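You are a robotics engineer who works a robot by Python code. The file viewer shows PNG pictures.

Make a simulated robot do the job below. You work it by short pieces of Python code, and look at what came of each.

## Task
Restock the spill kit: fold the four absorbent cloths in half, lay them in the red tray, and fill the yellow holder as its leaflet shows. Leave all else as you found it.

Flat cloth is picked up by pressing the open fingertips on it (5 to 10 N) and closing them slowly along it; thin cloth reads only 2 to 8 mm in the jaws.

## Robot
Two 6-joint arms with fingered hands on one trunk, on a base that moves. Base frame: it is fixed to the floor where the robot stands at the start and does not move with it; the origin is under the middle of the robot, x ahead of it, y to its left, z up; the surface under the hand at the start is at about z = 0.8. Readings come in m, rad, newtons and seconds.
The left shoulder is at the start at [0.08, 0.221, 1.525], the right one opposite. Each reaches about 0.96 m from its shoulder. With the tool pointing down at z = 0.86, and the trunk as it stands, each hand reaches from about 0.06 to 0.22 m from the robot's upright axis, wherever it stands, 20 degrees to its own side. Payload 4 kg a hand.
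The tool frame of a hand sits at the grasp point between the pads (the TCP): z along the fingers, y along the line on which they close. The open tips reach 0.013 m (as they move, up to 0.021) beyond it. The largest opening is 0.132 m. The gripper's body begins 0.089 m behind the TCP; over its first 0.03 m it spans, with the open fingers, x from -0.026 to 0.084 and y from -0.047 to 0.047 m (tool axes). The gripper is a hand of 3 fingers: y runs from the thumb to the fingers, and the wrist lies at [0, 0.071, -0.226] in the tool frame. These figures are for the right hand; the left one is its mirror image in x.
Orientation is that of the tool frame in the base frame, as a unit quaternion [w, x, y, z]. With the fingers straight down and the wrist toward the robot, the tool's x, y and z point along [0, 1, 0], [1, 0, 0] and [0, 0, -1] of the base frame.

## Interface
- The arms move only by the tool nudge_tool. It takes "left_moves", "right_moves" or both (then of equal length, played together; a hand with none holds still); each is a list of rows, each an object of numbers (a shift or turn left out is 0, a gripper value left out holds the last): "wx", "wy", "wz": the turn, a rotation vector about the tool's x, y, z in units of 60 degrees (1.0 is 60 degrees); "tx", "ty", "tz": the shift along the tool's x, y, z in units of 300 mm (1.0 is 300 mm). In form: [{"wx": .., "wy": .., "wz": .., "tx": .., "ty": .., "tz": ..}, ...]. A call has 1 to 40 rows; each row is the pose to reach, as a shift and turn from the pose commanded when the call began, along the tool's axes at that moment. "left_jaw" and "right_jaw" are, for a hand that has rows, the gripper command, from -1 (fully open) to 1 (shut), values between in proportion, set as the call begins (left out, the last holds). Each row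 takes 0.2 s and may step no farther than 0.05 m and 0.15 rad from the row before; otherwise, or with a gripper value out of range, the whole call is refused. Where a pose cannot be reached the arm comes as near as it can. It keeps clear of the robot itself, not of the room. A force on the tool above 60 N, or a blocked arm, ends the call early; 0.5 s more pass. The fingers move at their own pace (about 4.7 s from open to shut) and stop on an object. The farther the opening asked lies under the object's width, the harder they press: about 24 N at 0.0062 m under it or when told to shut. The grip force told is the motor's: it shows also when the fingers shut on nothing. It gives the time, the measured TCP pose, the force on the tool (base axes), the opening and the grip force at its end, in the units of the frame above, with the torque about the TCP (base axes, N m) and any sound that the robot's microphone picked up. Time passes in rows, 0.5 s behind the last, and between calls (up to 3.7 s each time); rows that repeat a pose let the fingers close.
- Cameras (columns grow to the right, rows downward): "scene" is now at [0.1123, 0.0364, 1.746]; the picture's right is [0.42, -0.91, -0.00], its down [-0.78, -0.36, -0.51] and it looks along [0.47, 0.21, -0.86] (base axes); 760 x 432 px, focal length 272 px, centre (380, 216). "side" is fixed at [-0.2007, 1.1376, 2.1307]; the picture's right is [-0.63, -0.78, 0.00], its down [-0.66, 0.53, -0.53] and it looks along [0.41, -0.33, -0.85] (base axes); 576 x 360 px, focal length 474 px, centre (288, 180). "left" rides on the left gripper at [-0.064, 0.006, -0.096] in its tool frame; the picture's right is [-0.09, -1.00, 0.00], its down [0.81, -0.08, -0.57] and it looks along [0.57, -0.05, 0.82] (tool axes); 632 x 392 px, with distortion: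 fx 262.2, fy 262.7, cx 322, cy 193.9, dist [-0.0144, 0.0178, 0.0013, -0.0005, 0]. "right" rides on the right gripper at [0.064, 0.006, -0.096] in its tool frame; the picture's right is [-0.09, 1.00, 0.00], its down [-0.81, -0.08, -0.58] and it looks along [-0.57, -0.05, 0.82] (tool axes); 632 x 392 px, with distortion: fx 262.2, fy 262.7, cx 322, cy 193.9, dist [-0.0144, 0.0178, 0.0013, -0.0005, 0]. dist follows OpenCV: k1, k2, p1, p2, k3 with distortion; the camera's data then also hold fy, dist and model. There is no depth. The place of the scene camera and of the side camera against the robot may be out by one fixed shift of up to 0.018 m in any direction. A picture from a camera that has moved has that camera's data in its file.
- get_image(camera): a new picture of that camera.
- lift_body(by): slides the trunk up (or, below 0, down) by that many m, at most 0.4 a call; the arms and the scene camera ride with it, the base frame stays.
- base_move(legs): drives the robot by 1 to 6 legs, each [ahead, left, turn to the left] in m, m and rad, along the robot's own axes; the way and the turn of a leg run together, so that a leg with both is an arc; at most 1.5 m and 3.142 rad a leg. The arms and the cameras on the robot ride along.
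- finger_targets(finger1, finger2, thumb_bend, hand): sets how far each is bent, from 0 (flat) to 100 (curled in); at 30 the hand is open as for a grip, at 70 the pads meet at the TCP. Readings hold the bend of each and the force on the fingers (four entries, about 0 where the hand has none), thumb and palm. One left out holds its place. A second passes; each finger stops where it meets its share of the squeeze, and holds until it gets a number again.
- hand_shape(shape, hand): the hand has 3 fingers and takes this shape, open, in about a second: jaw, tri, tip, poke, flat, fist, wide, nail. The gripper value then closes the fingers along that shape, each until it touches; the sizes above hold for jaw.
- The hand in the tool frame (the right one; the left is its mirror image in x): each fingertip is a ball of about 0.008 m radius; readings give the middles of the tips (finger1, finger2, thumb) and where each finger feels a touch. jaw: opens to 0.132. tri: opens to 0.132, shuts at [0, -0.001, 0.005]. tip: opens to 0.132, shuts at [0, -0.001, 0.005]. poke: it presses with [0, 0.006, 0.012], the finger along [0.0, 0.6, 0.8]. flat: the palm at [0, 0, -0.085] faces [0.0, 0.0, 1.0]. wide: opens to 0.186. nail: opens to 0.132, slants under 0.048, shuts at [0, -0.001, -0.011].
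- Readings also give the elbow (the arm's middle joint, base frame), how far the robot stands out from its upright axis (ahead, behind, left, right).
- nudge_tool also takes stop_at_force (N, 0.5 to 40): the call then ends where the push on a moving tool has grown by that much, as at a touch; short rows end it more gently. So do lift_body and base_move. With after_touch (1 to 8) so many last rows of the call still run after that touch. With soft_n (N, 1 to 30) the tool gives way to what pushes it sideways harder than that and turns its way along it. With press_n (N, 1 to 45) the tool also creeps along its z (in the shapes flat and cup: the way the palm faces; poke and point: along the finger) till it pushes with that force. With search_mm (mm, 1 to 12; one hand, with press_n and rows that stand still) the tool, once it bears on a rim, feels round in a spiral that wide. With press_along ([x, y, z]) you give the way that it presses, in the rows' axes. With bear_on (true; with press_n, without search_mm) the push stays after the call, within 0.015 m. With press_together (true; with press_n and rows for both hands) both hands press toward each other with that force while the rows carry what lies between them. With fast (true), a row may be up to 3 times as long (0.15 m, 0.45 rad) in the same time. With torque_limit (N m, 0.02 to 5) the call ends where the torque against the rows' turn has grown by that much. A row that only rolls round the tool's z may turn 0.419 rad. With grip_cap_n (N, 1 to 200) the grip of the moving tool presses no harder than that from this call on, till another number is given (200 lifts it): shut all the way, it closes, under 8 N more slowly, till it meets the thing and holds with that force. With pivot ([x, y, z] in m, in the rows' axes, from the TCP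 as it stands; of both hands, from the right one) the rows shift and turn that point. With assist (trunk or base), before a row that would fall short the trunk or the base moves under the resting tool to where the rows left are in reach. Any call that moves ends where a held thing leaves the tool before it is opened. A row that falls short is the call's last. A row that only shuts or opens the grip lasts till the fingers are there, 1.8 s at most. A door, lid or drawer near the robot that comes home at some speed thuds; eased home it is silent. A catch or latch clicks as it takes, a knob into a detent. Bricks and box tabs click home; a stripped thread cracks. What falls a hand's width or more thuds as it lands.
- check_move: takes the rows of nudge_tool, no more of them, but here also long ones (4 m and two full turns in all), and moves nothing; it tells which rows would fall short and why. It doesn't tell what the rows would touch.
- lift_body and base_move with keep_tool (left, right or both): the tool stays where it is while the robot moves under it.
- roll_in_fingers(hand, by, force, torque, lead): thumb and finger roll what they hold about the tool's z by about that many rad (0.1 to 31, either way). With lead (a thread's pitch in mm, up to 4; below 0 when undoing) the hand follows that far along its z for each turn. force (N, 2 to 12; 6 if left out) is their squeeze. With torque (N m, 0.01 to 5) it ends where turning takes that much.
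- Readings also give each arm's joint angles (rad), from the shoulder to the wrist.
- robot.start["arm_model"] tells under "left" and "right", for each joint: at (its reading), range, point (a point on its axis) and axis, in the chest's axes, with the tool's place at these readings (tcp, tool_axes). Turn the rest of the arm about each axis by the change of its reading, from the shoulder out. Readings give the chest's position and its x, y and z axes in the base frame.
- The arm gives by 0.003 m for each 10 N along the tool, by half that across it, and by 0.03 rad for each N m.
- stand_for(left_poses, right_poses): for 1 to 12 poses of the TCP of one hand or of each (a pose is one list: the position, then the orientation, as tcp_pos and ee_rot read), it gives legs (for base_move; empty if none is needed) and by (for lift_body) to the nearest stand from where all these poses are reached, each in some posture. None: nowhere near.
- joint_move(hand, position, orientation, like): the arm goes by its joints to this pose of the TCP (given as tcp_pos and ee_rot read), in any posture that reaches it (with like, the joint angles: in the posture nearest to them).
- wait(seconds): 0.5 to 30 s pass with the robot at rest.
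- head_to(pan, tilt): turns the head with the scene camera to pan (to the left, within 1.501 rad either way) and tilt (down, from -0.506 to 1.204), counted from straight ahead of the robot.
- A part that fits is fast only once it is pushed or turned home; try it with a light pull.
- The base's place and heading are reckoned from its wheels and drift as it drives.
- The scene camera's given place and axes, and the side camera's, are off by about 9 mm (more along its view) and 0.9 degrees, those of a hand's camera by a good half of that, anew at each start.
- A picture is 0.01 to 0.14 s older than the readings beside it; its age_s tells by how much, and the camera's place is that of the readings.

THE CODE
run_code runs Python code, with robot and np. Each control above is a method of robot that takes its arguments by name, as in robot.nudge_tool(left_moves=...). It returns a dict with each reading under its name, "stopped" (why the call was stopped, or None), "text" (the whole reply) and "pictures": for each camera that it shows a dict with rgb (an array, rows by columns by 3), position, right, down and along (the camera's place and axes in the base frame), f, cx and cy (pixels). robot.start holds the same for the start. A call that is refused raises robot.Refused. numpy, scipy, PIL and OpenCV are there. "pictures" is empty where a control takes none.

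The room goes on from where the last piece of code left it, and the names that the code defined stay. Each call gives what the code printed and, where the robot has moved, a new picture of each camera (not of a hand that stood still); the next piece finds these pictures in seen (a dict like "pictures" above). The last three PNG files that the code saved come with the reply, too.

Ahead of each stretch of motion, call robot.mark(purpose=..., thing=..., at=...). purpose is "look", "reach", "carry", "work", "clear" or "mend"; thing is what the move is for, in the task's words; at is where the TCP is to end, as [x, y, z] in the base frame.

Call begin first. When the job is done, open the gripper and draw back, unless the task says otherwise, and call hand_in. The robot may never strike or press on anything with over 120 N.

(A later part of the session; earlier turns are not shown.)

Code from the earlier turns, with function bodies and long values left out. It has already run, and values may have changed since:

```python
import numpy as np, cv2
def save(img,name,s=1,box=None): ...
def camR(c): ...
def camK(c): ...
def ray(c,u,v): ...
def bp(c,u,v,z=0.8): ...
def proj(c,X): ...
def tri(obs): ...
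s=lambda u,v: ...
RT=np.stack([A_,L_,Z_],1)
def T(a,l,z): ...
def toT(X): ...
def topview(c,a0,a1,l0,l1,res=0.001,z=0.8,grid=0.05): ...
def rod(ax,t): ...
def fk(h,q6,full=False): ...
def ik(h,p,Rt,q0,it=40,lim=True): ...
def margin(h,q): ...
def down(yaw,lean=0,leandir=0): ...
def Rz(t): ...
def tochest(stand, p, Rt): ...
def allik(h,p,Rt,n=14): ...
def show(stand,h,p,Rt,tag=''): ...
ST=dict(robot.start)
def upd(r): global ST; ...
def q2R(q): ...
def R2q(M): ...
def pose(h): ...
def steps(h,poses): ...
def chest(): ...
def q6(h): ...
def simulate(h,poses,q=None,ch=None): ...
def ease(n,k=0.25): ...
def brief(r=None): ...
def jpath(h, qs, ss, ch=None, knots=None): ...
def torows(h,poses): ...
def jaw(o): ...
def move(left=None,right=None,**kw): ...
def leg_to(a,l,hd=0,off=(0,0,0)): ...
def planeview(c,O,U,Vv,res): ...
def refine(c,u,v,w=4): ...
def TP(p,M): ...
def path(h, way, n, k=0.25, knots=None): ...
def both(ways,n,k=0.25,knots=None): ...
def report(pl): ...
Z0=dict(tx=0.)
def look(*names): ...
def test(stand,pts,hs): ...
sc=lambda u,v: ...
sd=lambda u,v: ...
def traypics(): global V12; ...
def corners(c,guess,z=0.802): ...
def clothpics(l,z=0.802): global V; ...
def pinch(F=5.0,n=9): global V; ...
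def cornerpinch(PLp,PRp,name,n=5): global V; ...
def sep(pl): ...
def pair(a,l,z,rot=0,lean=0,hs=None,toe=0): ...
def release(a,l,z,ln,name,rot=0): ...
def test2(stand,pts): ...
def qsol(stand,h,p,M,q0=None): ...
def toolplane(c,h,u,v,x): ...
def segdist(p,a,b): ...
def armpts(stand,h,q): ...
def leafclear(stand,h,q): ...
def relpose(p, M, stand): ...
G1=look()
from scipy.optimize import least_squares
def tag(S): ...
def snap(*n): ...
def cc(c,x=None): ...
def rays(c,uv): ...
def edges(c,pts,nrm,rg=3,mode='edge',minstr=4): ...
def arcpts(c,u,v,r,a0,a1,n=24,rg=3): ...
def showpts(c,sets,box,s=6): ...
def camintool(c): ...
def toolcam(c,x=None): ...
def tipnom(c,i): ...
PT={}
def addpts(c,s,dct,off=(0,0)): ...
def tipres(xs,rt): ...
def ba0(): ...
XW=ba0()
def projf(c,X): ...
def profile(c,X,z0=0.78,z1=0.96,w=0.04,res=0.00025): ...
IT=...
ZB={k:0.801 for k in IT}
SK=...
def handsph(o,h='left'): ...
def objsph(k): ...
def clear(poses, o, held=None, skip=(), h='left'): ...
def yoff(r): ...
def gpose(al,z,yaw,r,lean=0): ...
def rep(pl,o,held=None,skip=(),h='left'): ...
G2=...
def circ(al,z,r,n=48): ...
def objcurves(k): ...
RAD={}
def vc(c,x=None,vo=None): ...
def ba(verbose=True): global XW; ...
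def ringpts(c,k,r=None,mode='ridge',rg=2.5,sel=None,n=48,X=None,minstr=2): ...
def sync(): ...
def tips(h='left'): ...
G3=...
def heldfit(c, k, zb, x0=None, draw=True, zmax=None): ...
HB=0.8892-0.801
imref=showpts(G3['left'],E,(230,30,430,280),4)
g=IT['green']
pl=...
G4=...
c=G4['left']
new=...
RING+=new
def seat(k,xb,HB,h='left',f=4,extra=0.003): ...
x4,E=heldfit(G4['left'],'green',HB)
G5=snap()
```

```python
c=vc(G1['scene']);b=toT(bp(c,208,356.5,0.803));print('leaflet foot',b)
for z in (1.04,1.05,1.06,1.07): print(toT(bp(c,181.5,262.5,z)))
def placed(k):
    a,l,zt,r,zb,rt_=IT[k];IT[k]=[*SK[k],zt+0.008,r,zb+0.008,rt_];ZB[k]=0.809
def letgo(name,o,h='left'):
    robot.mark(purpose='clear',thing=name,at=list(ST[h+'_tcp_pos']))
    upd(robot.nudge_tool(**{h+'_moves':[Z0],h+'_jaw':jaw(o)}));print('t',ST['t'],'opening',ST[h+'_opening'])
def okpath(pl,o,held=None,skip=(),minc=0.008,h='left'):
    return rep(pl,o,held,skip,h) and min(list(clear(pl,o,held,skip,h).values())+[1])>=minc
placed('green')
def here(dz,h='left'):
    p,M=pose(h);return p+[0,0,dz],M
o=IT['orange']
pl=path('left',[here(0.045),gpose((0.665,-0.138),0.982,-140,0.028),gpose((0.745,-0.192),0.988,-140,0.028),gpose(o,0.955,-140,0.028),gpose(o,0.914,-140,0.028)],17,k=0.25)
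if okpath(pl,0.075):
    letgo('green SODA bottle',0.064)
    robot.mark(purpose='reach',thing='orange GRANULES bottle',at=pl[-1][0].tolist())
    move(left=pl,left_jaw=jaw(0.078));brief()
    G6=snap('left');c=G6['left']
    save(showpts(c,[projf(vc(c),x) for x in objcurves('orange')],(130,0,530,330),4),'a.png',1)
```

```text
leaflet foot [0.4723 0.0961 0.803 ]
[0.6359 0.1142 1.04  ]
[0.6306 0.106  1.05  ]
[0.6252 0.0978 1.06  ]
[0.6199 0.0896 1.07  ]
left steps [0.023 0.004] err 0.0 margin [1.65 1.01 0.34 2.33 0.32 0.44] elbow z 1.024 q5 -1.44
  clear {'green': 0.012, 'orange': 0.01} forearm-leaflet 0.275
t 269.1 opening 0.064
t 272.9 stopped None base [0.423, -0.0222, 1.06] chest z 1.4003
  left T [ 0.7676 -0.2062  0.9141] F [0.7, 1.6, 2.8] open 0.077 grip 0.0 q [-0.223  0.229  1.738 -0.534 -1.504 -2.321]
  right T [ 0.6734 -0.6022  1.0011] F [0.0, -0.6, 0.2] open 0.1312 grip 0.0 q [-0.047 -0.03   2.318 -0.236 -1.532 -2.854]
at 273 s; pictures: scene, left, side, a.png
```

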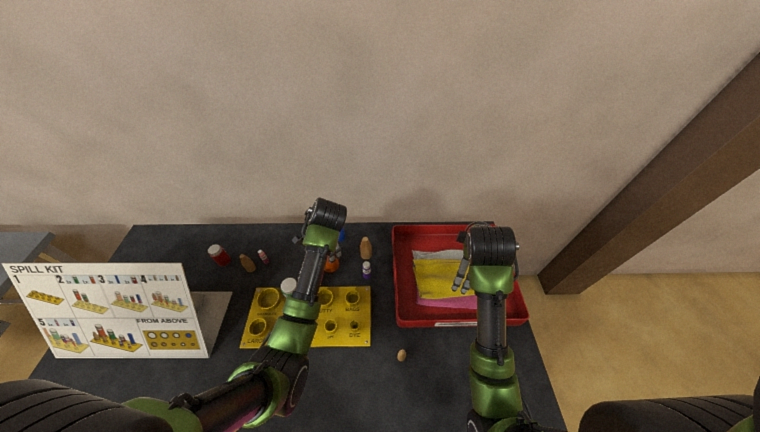

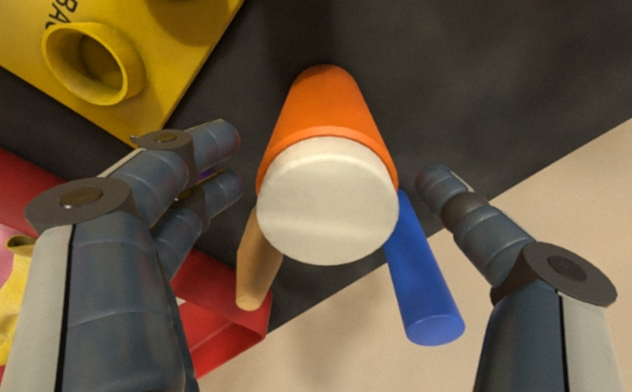

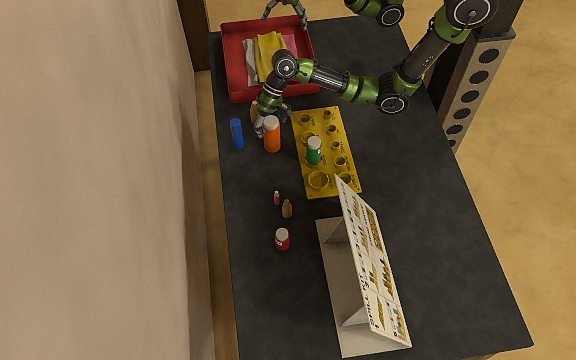

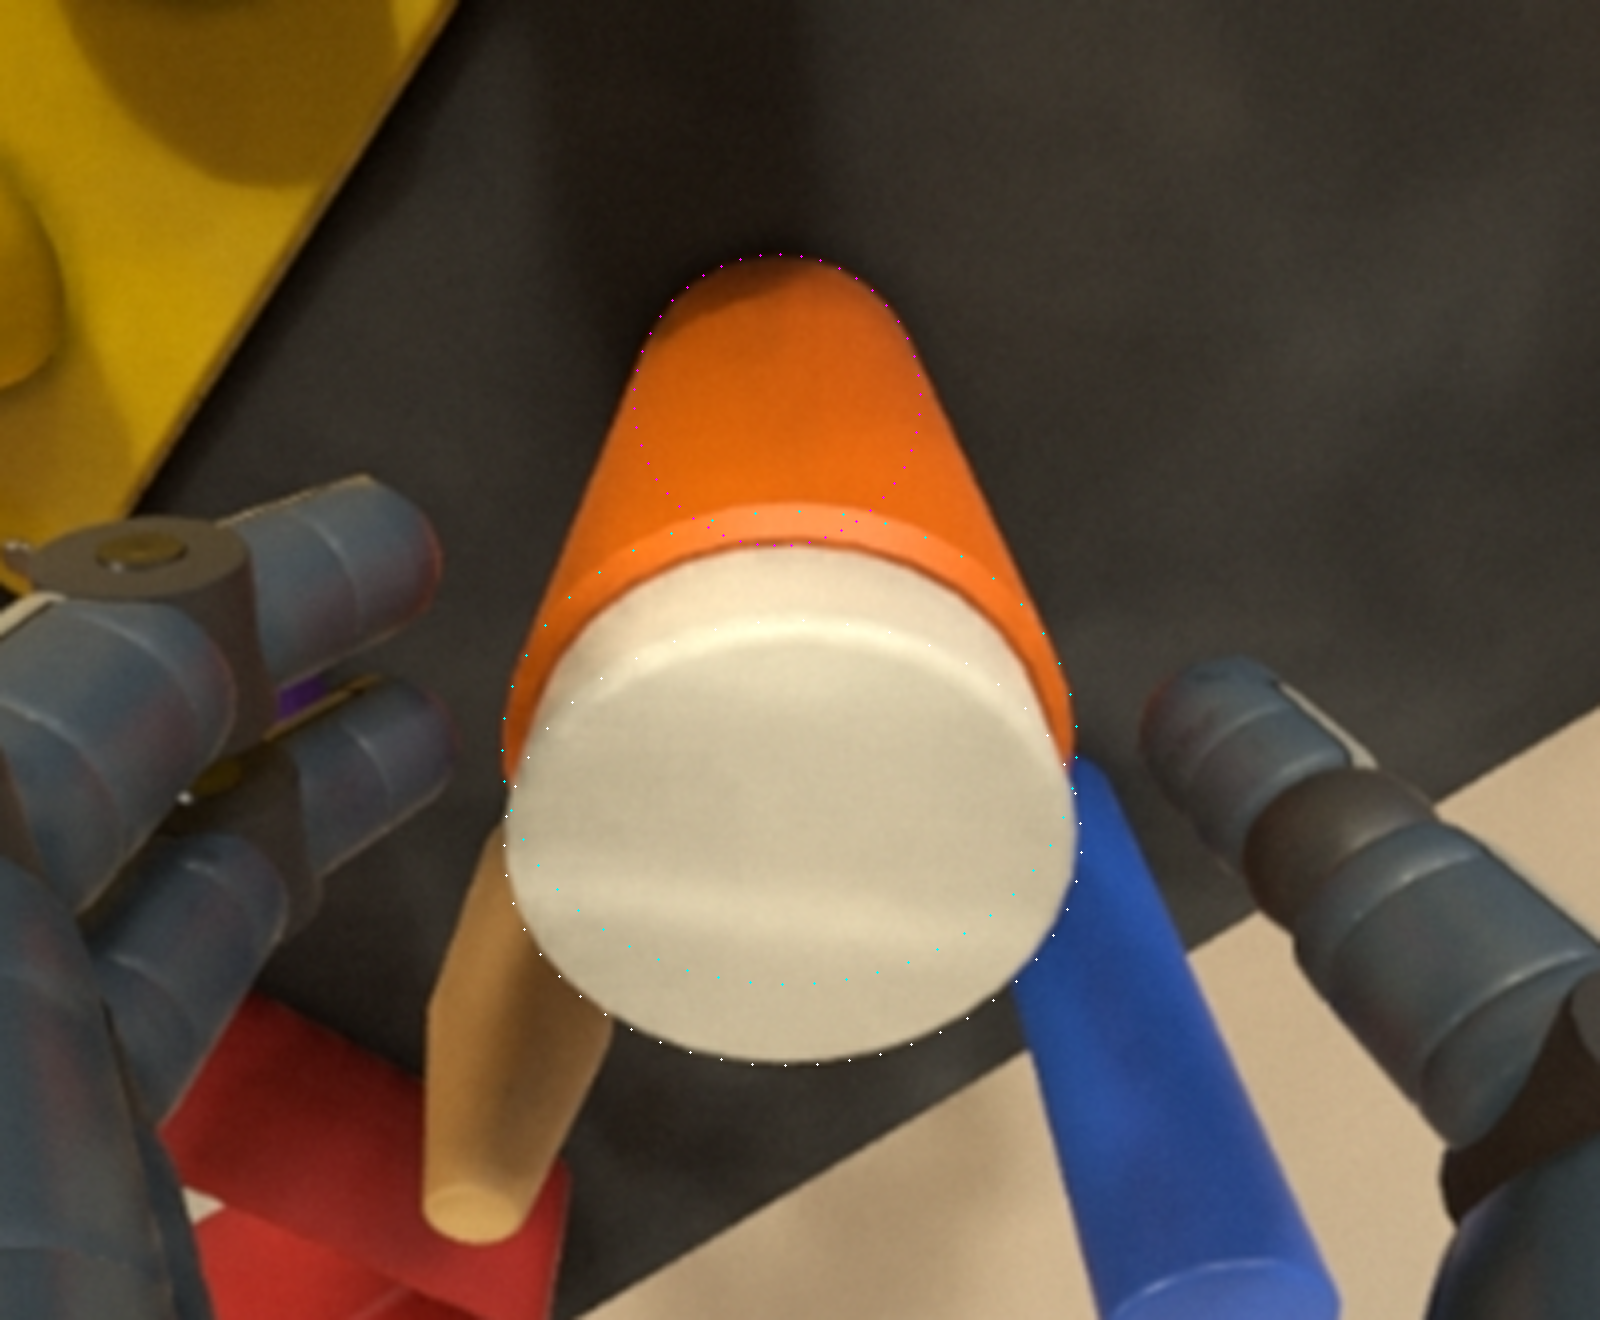

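```python
LEAF=np.array([[0.472+0.153*s,l_,0.8+0.262*s] for s in np.linspace(0,1,14) for l_ in np.arange(0.094,0.3,0.015)])
c=G6['left'];RING.append((c,'s_blue',ringpts(c,'s_blue')))
def grip(cap,h='left'):
    upd(robot.nudge_tool(**{h+'_moves':[Z0],h+'_jaw':1},grip_cap_n=cap));brief();tips(h)
    return pose(h)[0][2]-0.801
def carry(k,name,ways,yaw,n,o,minc=0.012,dz=0.009,rg=None,z1=0.95):
    global GH,xh
    r=rg or IT[k][3]
    pl=path('left',ways+[gpose(SK[k],0.83+dz+0.02+HB,yaw,r),gpose(SK[k],0.83+dz+HB,yaw,r)],n,k=0.25)
    fin=clear([gpose(SK[k],0.809+HB,yaw,r)],o+0.02,skip=(k,));print('  at the seat, opened:',fin)
    if not okpath(pl,o,held=(k,HB),minc=minc): print('NOT MOVED');return False
    robot.mark(purpose='carry',thing=name,at=gpose(SK[k],0.809+HB,yaw,r)[0].tolist())
    move(left=pl);brief();tips();GH=snap();c=GH['left']
    xh,E=heldfit(c,k,HB)
    save(showpts(c,E+[projf(vc(c),circ(SK[j],0.83,RAD['s_'+j])) for j in SK if 's_'+j in RAD],(60,0,600,290),3),'a.png',1)
    save(GH['right']['rgb'],'b.png',4,(300,220,500,392));return True
HB=grip(18);G7=snap('left');xref,E=heldfit(G7['left'],'orange',HB)
carry('orange','orange GRANULES bottle',[here(0.03),gpose((0.757,-0.165),0.975,-139,0.028),gpose((0.722,-0.088),0.985,-137,0.028),gpose((0.668,-0.043),0.985,-135,0.028)],-135,18,0.05)
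```

```text
t 274.8 stopped None base [0.423, -0.0222, 1.06] chest z 1.4003
  left T [ 0.7674 -0.2062  0.9137] F [0.4, 1.5, 2.9] open 0.0494 grip 18.4 q [-0.223  0.229  1.738 -0.532 -1.503 -2.321]
  right T [ 0.6735 -0.6022  1.0011] F [0.0, -0.4, -0.1] open 0.1312 grip 0.1 q [-0.047 -0.03   2.318 -0.236 -1.532 -2.854]
  tips [[-0.0124, 0.0329, 0.0053], [0.0117, 0.0341, 0.0049], [-0.0004, -0.0321, 0.0028]] forces [9.0, 8.8, 0.1, 0.0, 17.1, 0.0] torque [-0.44, 0.05, 0.02] ['left_touch: [[-0.0091, 0.0277, 0.0052], [0.0088, 0.0293, 0.0049], [0.0017, -0.0253, 0.0032]]']
  held orange bottom xy mm [0.7 0.9] grip xy [-0.   2.1] rms 0.54 [24, 16, 16]
  at the seat, opened: {'green': 0.017}
left steps [0.024 0.013] err 0.0001 margin [1.65 1.1  0.33 2.33 0.38 0.3 ] elbow z 1.024 q5 -1.51
  clear {'green': 0.031} forearm-leaflet 0.215
t 279.0 stopped None base [0.423, -0.0222, 1.06] chest z 1.4003
  left T [ 0.6353 -0.0332  0.9522] F [0.1, 2.0, 1.2] open 0.0492 grip 17.8 q [ 0.216 -0.063  2.21  -0.349 -1.527 -2.684]
  right T [ 0.6734 -0.6017  1.0012] F [0.3, -0.9, -0.5] open 0.1312 grip 0.0 q [-0.047 -0.03   2.316 -0.236 -1.531 -2.854]
  tips [[-0.0124, 0.0329, 0.0053], [0.0119, 0.0329, 0.0046], [-0.0004, -0.0321, 0.0028]] forces [9.0, 9.0, 0.1, 0.1, 17.5, 0.0] torque [-0.39, 0.03, 0.0] ['left_touch: [[-0.0087, 0.0282, 0.0047], [0.0085, 0.0289, 0.0058], [0.0008, -0.0259, 0.0029]]']
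  held orange bottom xy mm [1.5 0.4] grip xy [0.1 1.9] rms 0.45 [24, 16, 16]
at 279 s; pictures: scene, left, side, a.png, b.png
```

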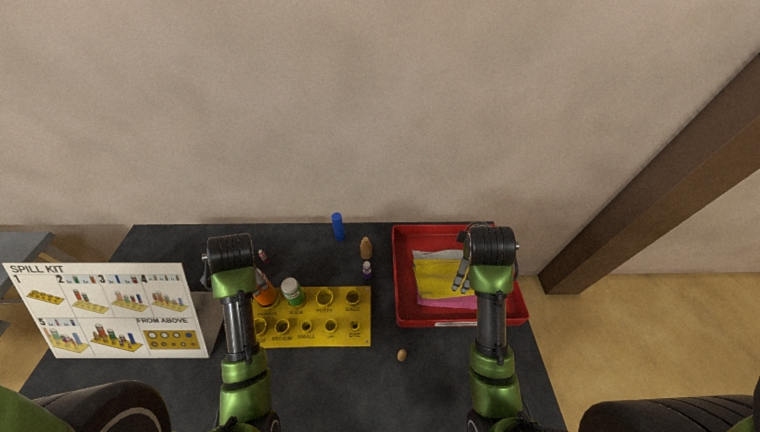

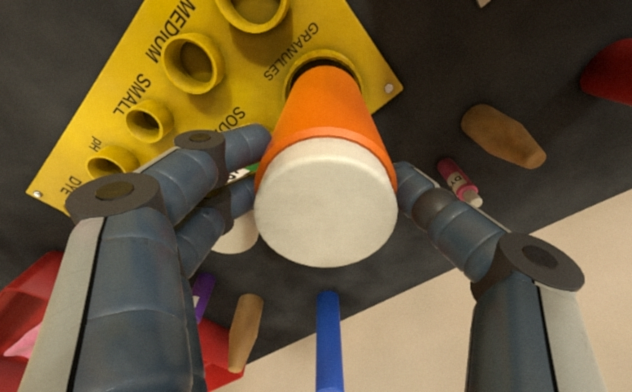

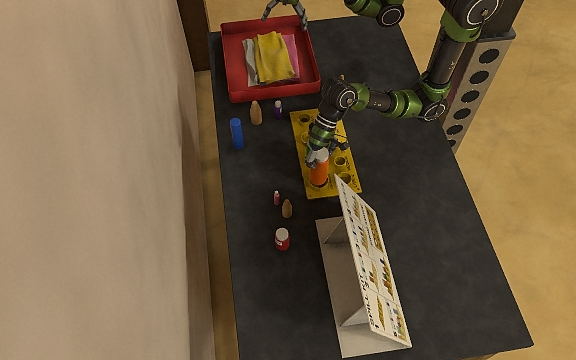

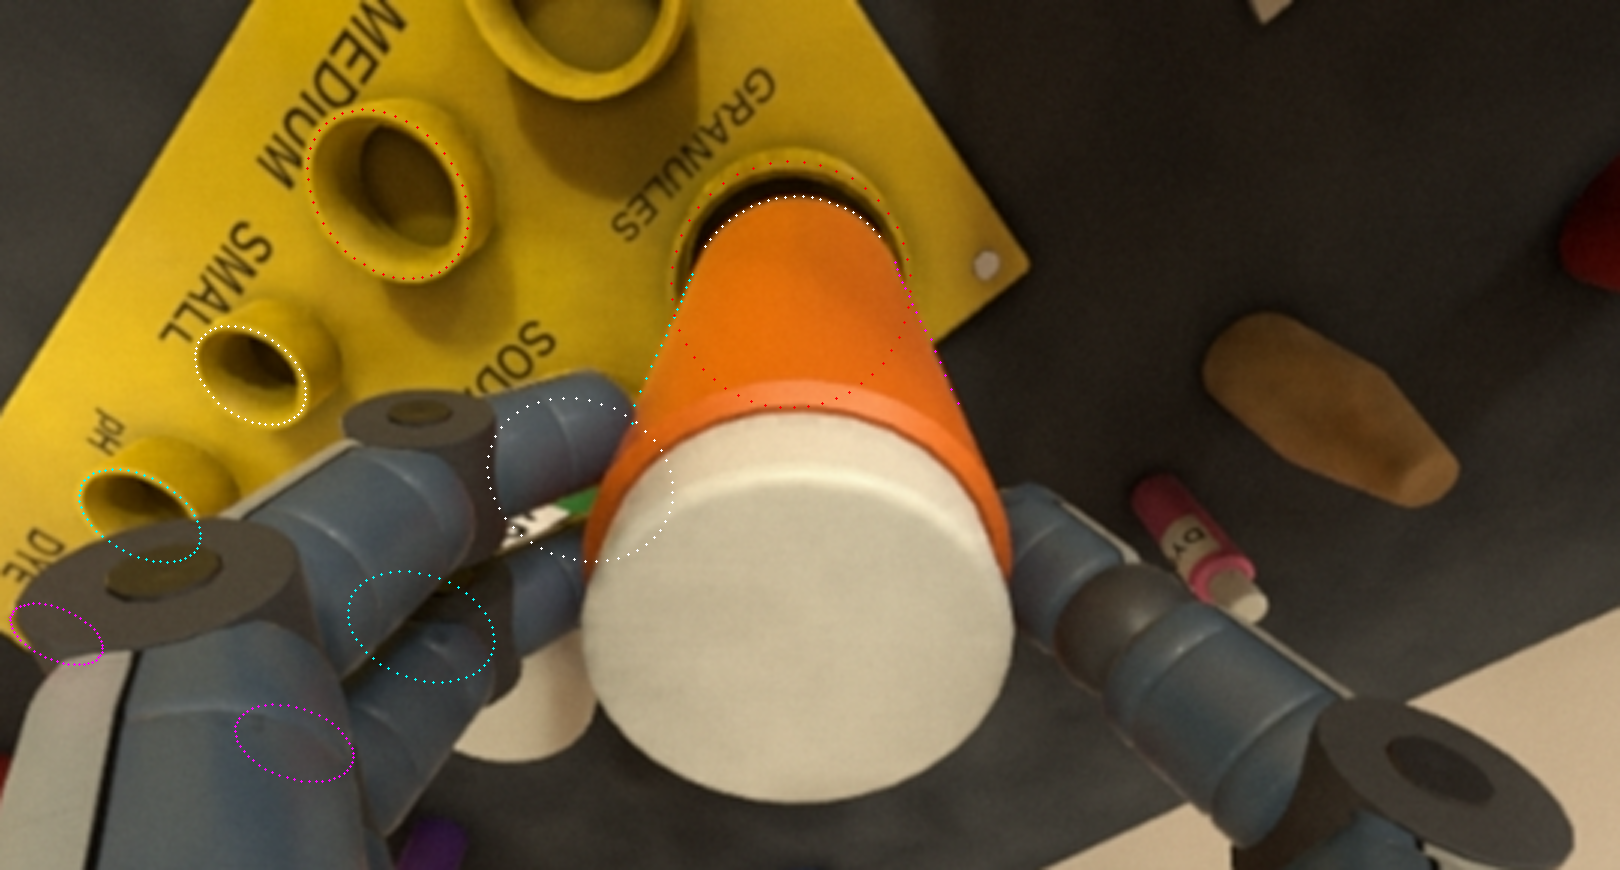

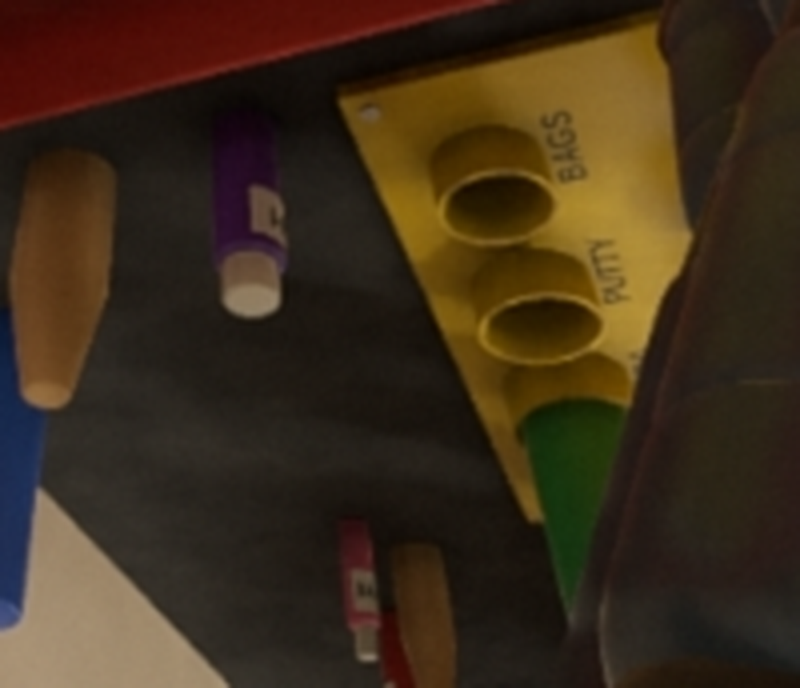

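```python
G8=GH;c=G8['left']
RAD['s_large']=0.0243;XW['s_large']=T(0.549,-0.0266,0.83)
RING+=[(c,'s_large',ringpts(c,'s_large')),(c,'s_medium',ringpts(c,'s_medium')),(c,'s_small',ringpts(c,'s_small')),(c,'s_orange',ringpts(c,'s_orange',sel=lambda uv:uv[:,1]<85))]
addpts(c,3,dict(medium=(1431,478),dye=(1247,603)),off=(60,0));addpts(G2['scene'],8,dict(medium=(415,210)),off=(190,230))
ba(False);sync();print({k:np.round(v,4).tolist() for k,v in SK.items()});print(toT(XW['medium']),toT(XW['dye']),RAD)
xh,E=heldfit(c,'orange',HB)
seat('orange',xh,HB)
G9=snap();save(G9['left']['rgb'],'a.png',2)
save(np.hstack([profile(G8['left'],XW['medium']),profile(G1['left'],XW['dye']),profile(G2['scene'],XW['medium'])]),'b.png',1)
```

```text
left [-4.1  3.1  1.7 -6.8  8.4 -4. ] [0.4 0.4 0.5 3.2 2.8 2. ]
right [ 4.   0.8 -0.7  5.5 -1.6 -0.1] [0.4 0.3 0.5 2.1 2.6 2. ]
scene [  4.   -1.4 -11.7   6.3   2.4  -7.1] [5.6 5.7 2.9 6.5 6.2 3.6]
rt [0.008  0.0086] cost 49.5 view offs mm [0.3, 0.2, 0.2, 0.1, 0.1, 0.3, 0.1]
{'orange': [0.6341, -0.0339], 'green': [0.6368, -0.1205], 'red': [0.6398, -0.2067], 'blue': [0.6428, -0.2937], 'large': [0.5493, -0.027], 'medium': [0.5512, -0.0969], 'small': [0.5533, -0.1667], 'pH': [0.5555, -0.2365], 'dye': [0.5598, -0.3061]}
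[0.7501 0.065  0.8845] [0.7767 0.0196 0.8679] {'s_green': np.float64(0.028477063070099357), 's_red': np.float64(0.02488932325737784), 's_blue': np.float64(0.02154824501229276), 's_small': np.float64(0.014515693817253383), 's_orange': np.float64(0.031995805247369856), 's_medium': np.float64(0.019092635127339753), 's_pH': np.float64(0.017015961108799472), 's_dye': np.float64(0.01378197204598365), 's_large': np.float64(0.023539202506240822)}
  held orange bottom xy mm [1.5 0.4] grip xy [0.1 1.9] rms 0.46 [24, 16, 16]
  bottom at [ 0.6363 -0.0341  0.8395] correction mm [-2.2  0.2  0. ]
t 281.4 stopped stopped in row 8 (left hand): the force on the tool changed by as much as was asked; the commanded pose now lies on the row's line, as far along as the tool got base [0.423, -0.0222, 1.06] chest z 1.4002
  left T [ 0.6334 -0.0325  0.9218] F [1.0, 2.1, 2.4] open 0.0492 grip 18.1 q [ 0.22  -0.101  2.154 -0.349 -1.436 -2.655]
  right T [ 0.6737 -0.6017  1.001 ] F [0.5, -1.0, -0.3] open 0.1312 grip 0.0 q [-0.047 -0.028  2.316 -0.236 -1.531 -2.854]
  tips [[-0.0124, 0.0329, 0.0053], [0.0119, 0.0329, 0.0046], [-0.0004, -0.0321, 0.0028]] forces [9.0, 9.7, 0.0, 0.0, 18.3, 0.0] torque [-0.43, 0.16, 0.02] ['left_touch: [[-0.0092, 0.0281, 0.0046], [0.0081, 0.0274, 0.0046], [0.0011, -0.0263, 0.0027]]']
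  bottom z now 0.8091
at 281 s; pictures: scene, left, side, a.png, b.png
```

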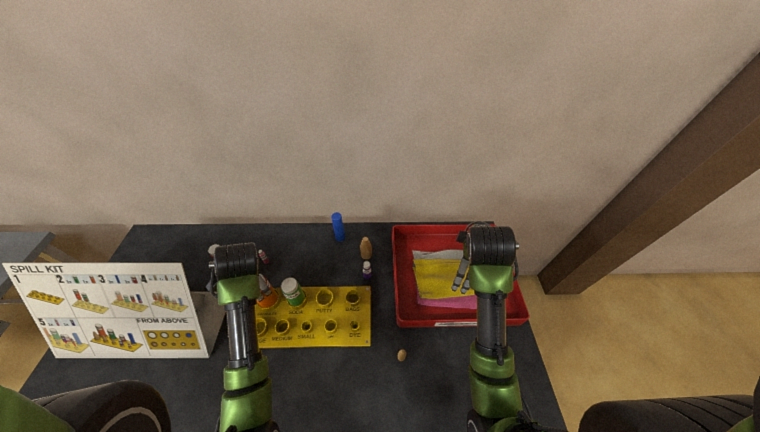

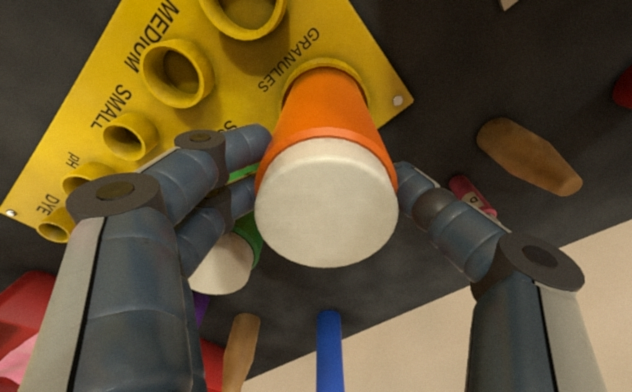

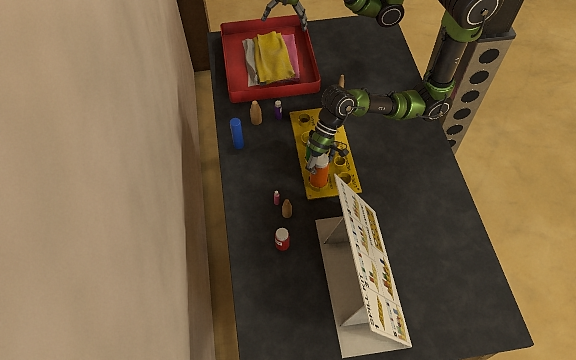

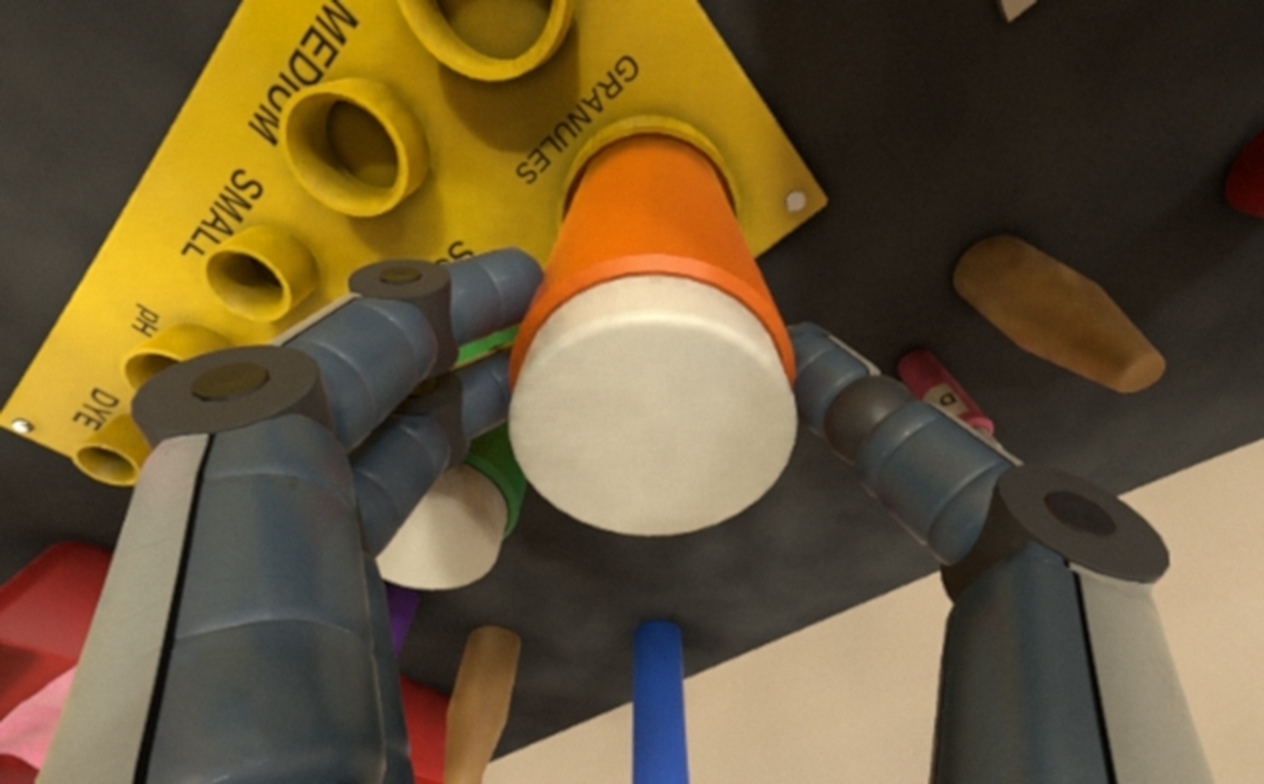

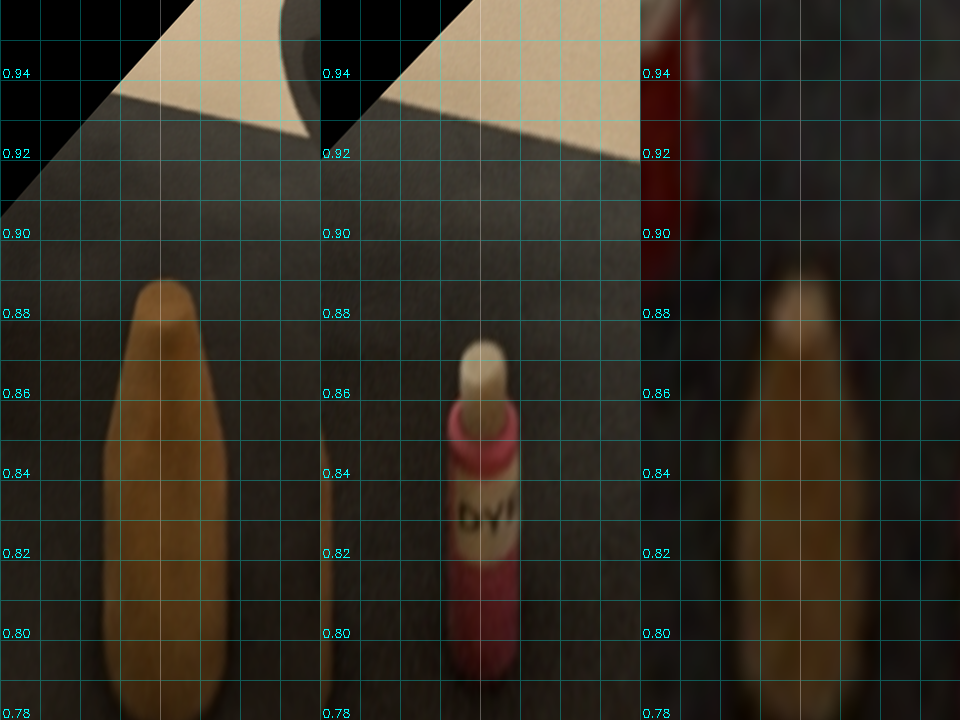

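```python
placed('orange')
IT['medium'][2:]=[0.8845,0.0155,0.847,0.007];IT['dye'][2:]=[0.868,0.009,0.854,0.0058]
c=G9['left'];RING+=[(c,'s_large',ringpts(c,'s_large')),(c,'s_medium',ringpts(c,'s_medium')),(c,'s_small',ringpts(c,'s_small')),(c,'s_dye',ringpts(c,'s_dye',sel=lambda uv:uv[:,0]<66))]
addpts(c,2,dict(medium=(1140,371),screwNR=(23,427)))
ba(False);sync();print({k:np.round(v,4).tolist() for k,v in SK.items()});print(toT(XW['medium']))
def reach(k,name,prev,o1,ways,zg,yaw,o2,n,rg=None,minc=0.008,hov=None):
    global GP
    r=rg or IT[k][3];hov=hov or IT[k][2]+0.022
    pl=path('left',ways+[gpose(IT[k],hov,yaw,r),gpose(IT[k],zg,yaw,r)],n,k=0.25)
    a_=okpath(pl[:5],o1,minc=0.003);b_=okpath(pl,o2,skip=(prev[0],),minc=minc) and min(list(clear(pl[5:],o2).values())+[1])>=minc
    if not(a_ and b_): print('NOT MOVED',clear(pl[5:],o2));return False
    letgo(prev[1],o1)
    robot.mark(purpose='reach',thing=name,at=pl[-1][0].tolist())
    move(left=pl,left_jaw=jaw(o2));brief()
    GP=snap('left');c=GP['left']
    save(showpts(c,[projf(vc(c),x) for x in objcurves(k)],(130,0,530,330),3),'a.png',1);return True
reach('blue','blue BAGS roll',('orange','orange GRANULES bottle'),0.070,[here(0.045),gpose((0.68,-0.07),0.992,-139,0.017),gpose((0.84,-0.195),0.985,-150,0.017)],0.903,-153,0.062,20)
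```

```text
left [-4.1  3.   1.7 -7.1  8.6 -4.2] [0.4 0.4 0.5 3.1 2.6 1.9]
right [ 4.   0.8 -0.7  5.5 -1.7 -0.2] [0.4 0.3 0.5 2.1 2.6 2. ]
scene [  3.8  -0.8 -12.    6.9   2.8  -6.7] [5.5 5.6 2.8 6.4 6.1 3.5]
rt [0.008  0.0086] cost 52.4 view offs mm [0.2, 0.2, 0.2, 0.1, 0.1, 0.3, 0.1, 0.1]
{'orange': [0.634, -0.0339], 'green': [0.6368, -0.1205], 'red': [0.6398, -0.2067], 'blue': [0.6428, -0.2937], 'large': [0.5492, -0.027], 'medium': [0.5512, -0.0969], 'small': [0.5534, -0.1667], 'pH': [0.5555, -0.2366], 'dye': [0.5586, -0.3062]}
[0.7514 0.0655 0.8832]
left steps [0.027 0.027] err 0.0001 margin [1.65 1.07 0.33 2.5  0.38 0.29] elbow z 1.024 q5 -1.46
  clear {'green': 0.021, 'orange': 0.007} forearm-leaflet 0.204
left steps [0.032 0.034] err 0.0001 margin [1.65 1.07 0.33 2.43 0.36 0.29] elbow z 1.024 q5 -1.22
  clear {'green': 0.021, 'blue': 0.014} forearm-leaflet 0.204
t 282.6 opening 0.0692
t 287.0 stopped None base [0.423, -0.0222, 1.06] chest z 1.4003
  left T [ 0.8835 -0.2271  0.9031] F [0.8, 1.5, 1.7] open 0.0612 grip 0.1 q [-0.195  0.506  1.29  -0.426 -1.234 -2.461]
  right T [ 0.6735 -0.6023  1.0011] F [0.0, -0.9, -0.1] open 0.1312 grip 0.1 q [-0.047 -0.031  2.32  -0.236 -1.532 -2.854]
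at 287 s; pictures: scene, left, side, a.png
```

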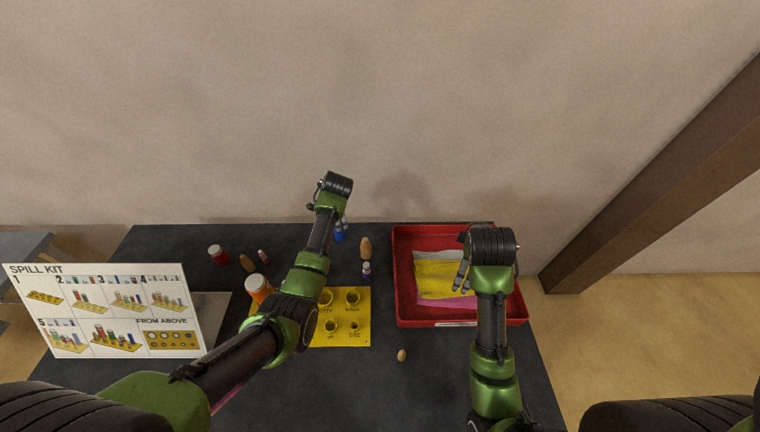

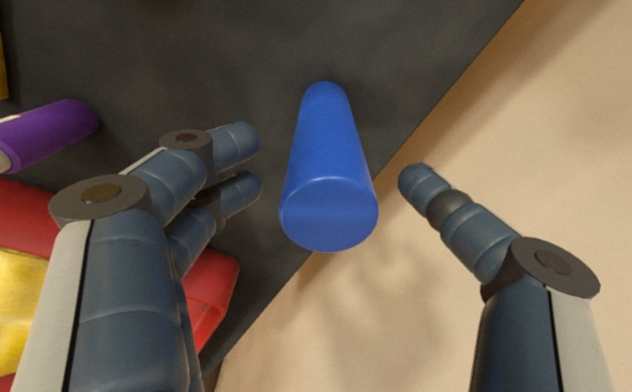

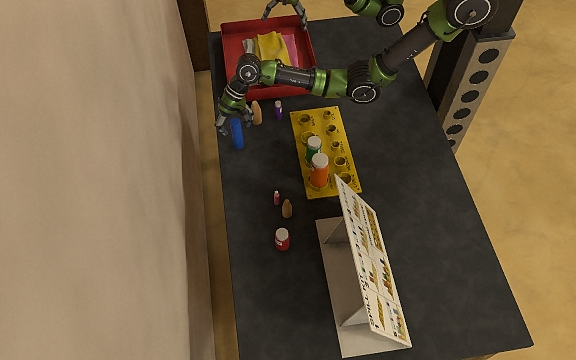

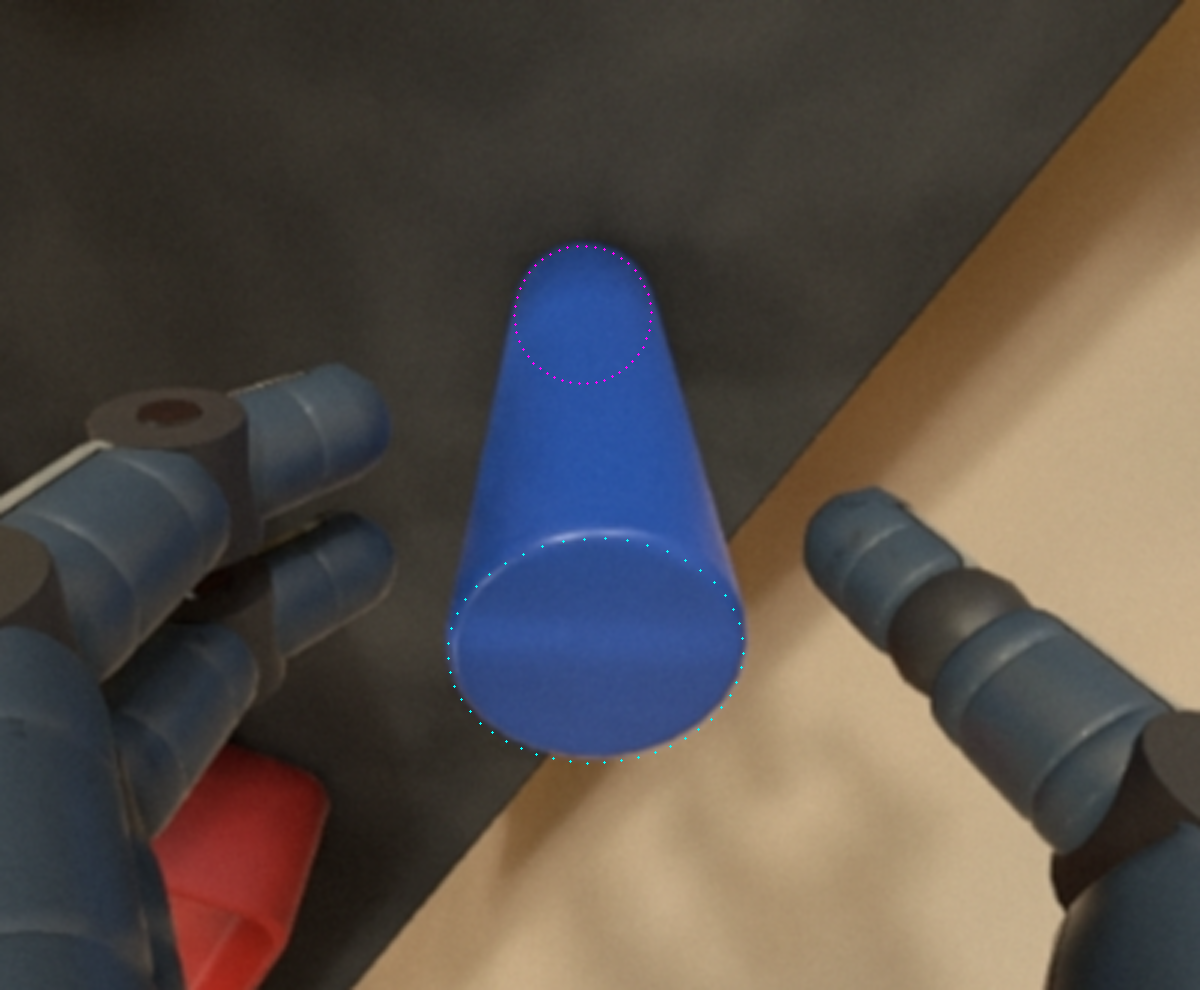

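```python
HB=grip(12);G10=snap('left');xref,E=heldfit(G10['left'],'blue',HB)
carry('blue','blue BAGS roll',[here(0.028),gpose((0.84,-0.236),0.965,-154,0.017),gpose((0.74,-0.26),0.975,-156,0.017),gpose((0.668,-0.286),0.973,-158,0.017)],-158,18,0.03)
```

```text
t 289.2 stopped None base [0.423, -0.0222, 1.06] chest z 1.4003
  left T [ 0.8835 -0.2273  0.9028] F [0.5, 1.2, 3.0] open 0.0288 grip 12.0 q [-0.195  0.506  1.29  -0.426 -1.234 -2.459]
  right T [ 0.6735 -0.6022  1.0011] F [0.2, -0.9, -0.2] open 0.1312 grip 0.1 q [-0.047 -0.031  2.32  -0.236 -1.532 -2.854]
  tips [[-0.0122, 0.0221, 0.0053], [0.0119, 0.0217, 0.005], [-0.0004, -0.0217, 0.0036]] forces [5.5, 5.8, 0.0, 0.0, 11.4, 0.0] torque [-0.3, 0.11, 0.01] ['left_touch: [[-0.0091, 0.0163, 0.0056], [0.0091, 0.0175, 0.0052], [-0.0003, -0.0154, 0.0026]]']
  held blue bottom xy mm [-0.9 -0.6] grip xy [-0.7  1.4] rms 1.23 [24, 14, 16]
  at the seat, opened: {}
left steps [0.025 0.013] err 0.0001 margin [1.38 1.15 0.42 2.35 0.34 0.44] elbow z 1.026 q5 -1.24
  clear {'pH': 0.037} forearm-leaflet 0.314
t 293.2 stopped None base [0.423, -0.0222, 1.06] chest z 1.4003
  left T [ 0.6439 -0.2936  0.9422] F [0.4, 0.9, 1.6] open 0.0288 grip 12.0 q [-0.497 -0.003  2.117 -0.513 -1.616 -2.426]
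  right T [ 0.6735 -0.6023  1.0011] F [0.3, -0.9, -0.3] open 0.1312 grip 0.2 q [-0.047 -0.03   2.316 -0.236 -1.531 -2.854]
  tips [[-0.0122, 0.0221, 0.0053], [0.0119, 0.0217, 0.005], [-0.0004, -0.0217, 0.0036]] forces [5.5, 5.5, 0.1, 0.0, 11.1, 0.0] torque [-0.23, 0.09, -0.02] ['left_touch: [[-0.0089, 0.0166, 0.0052], [0.0092, 0.0165, 0.005], [-0.0003, -0.0144, 0.0027]]']
  held blue bottom xy mm [-1.1 -0.5] grip xy [-1.   1.4] rms 1.33 [24, 14, 16]
at 293 s; pictures: scene, left, side, a.png, b.png
```

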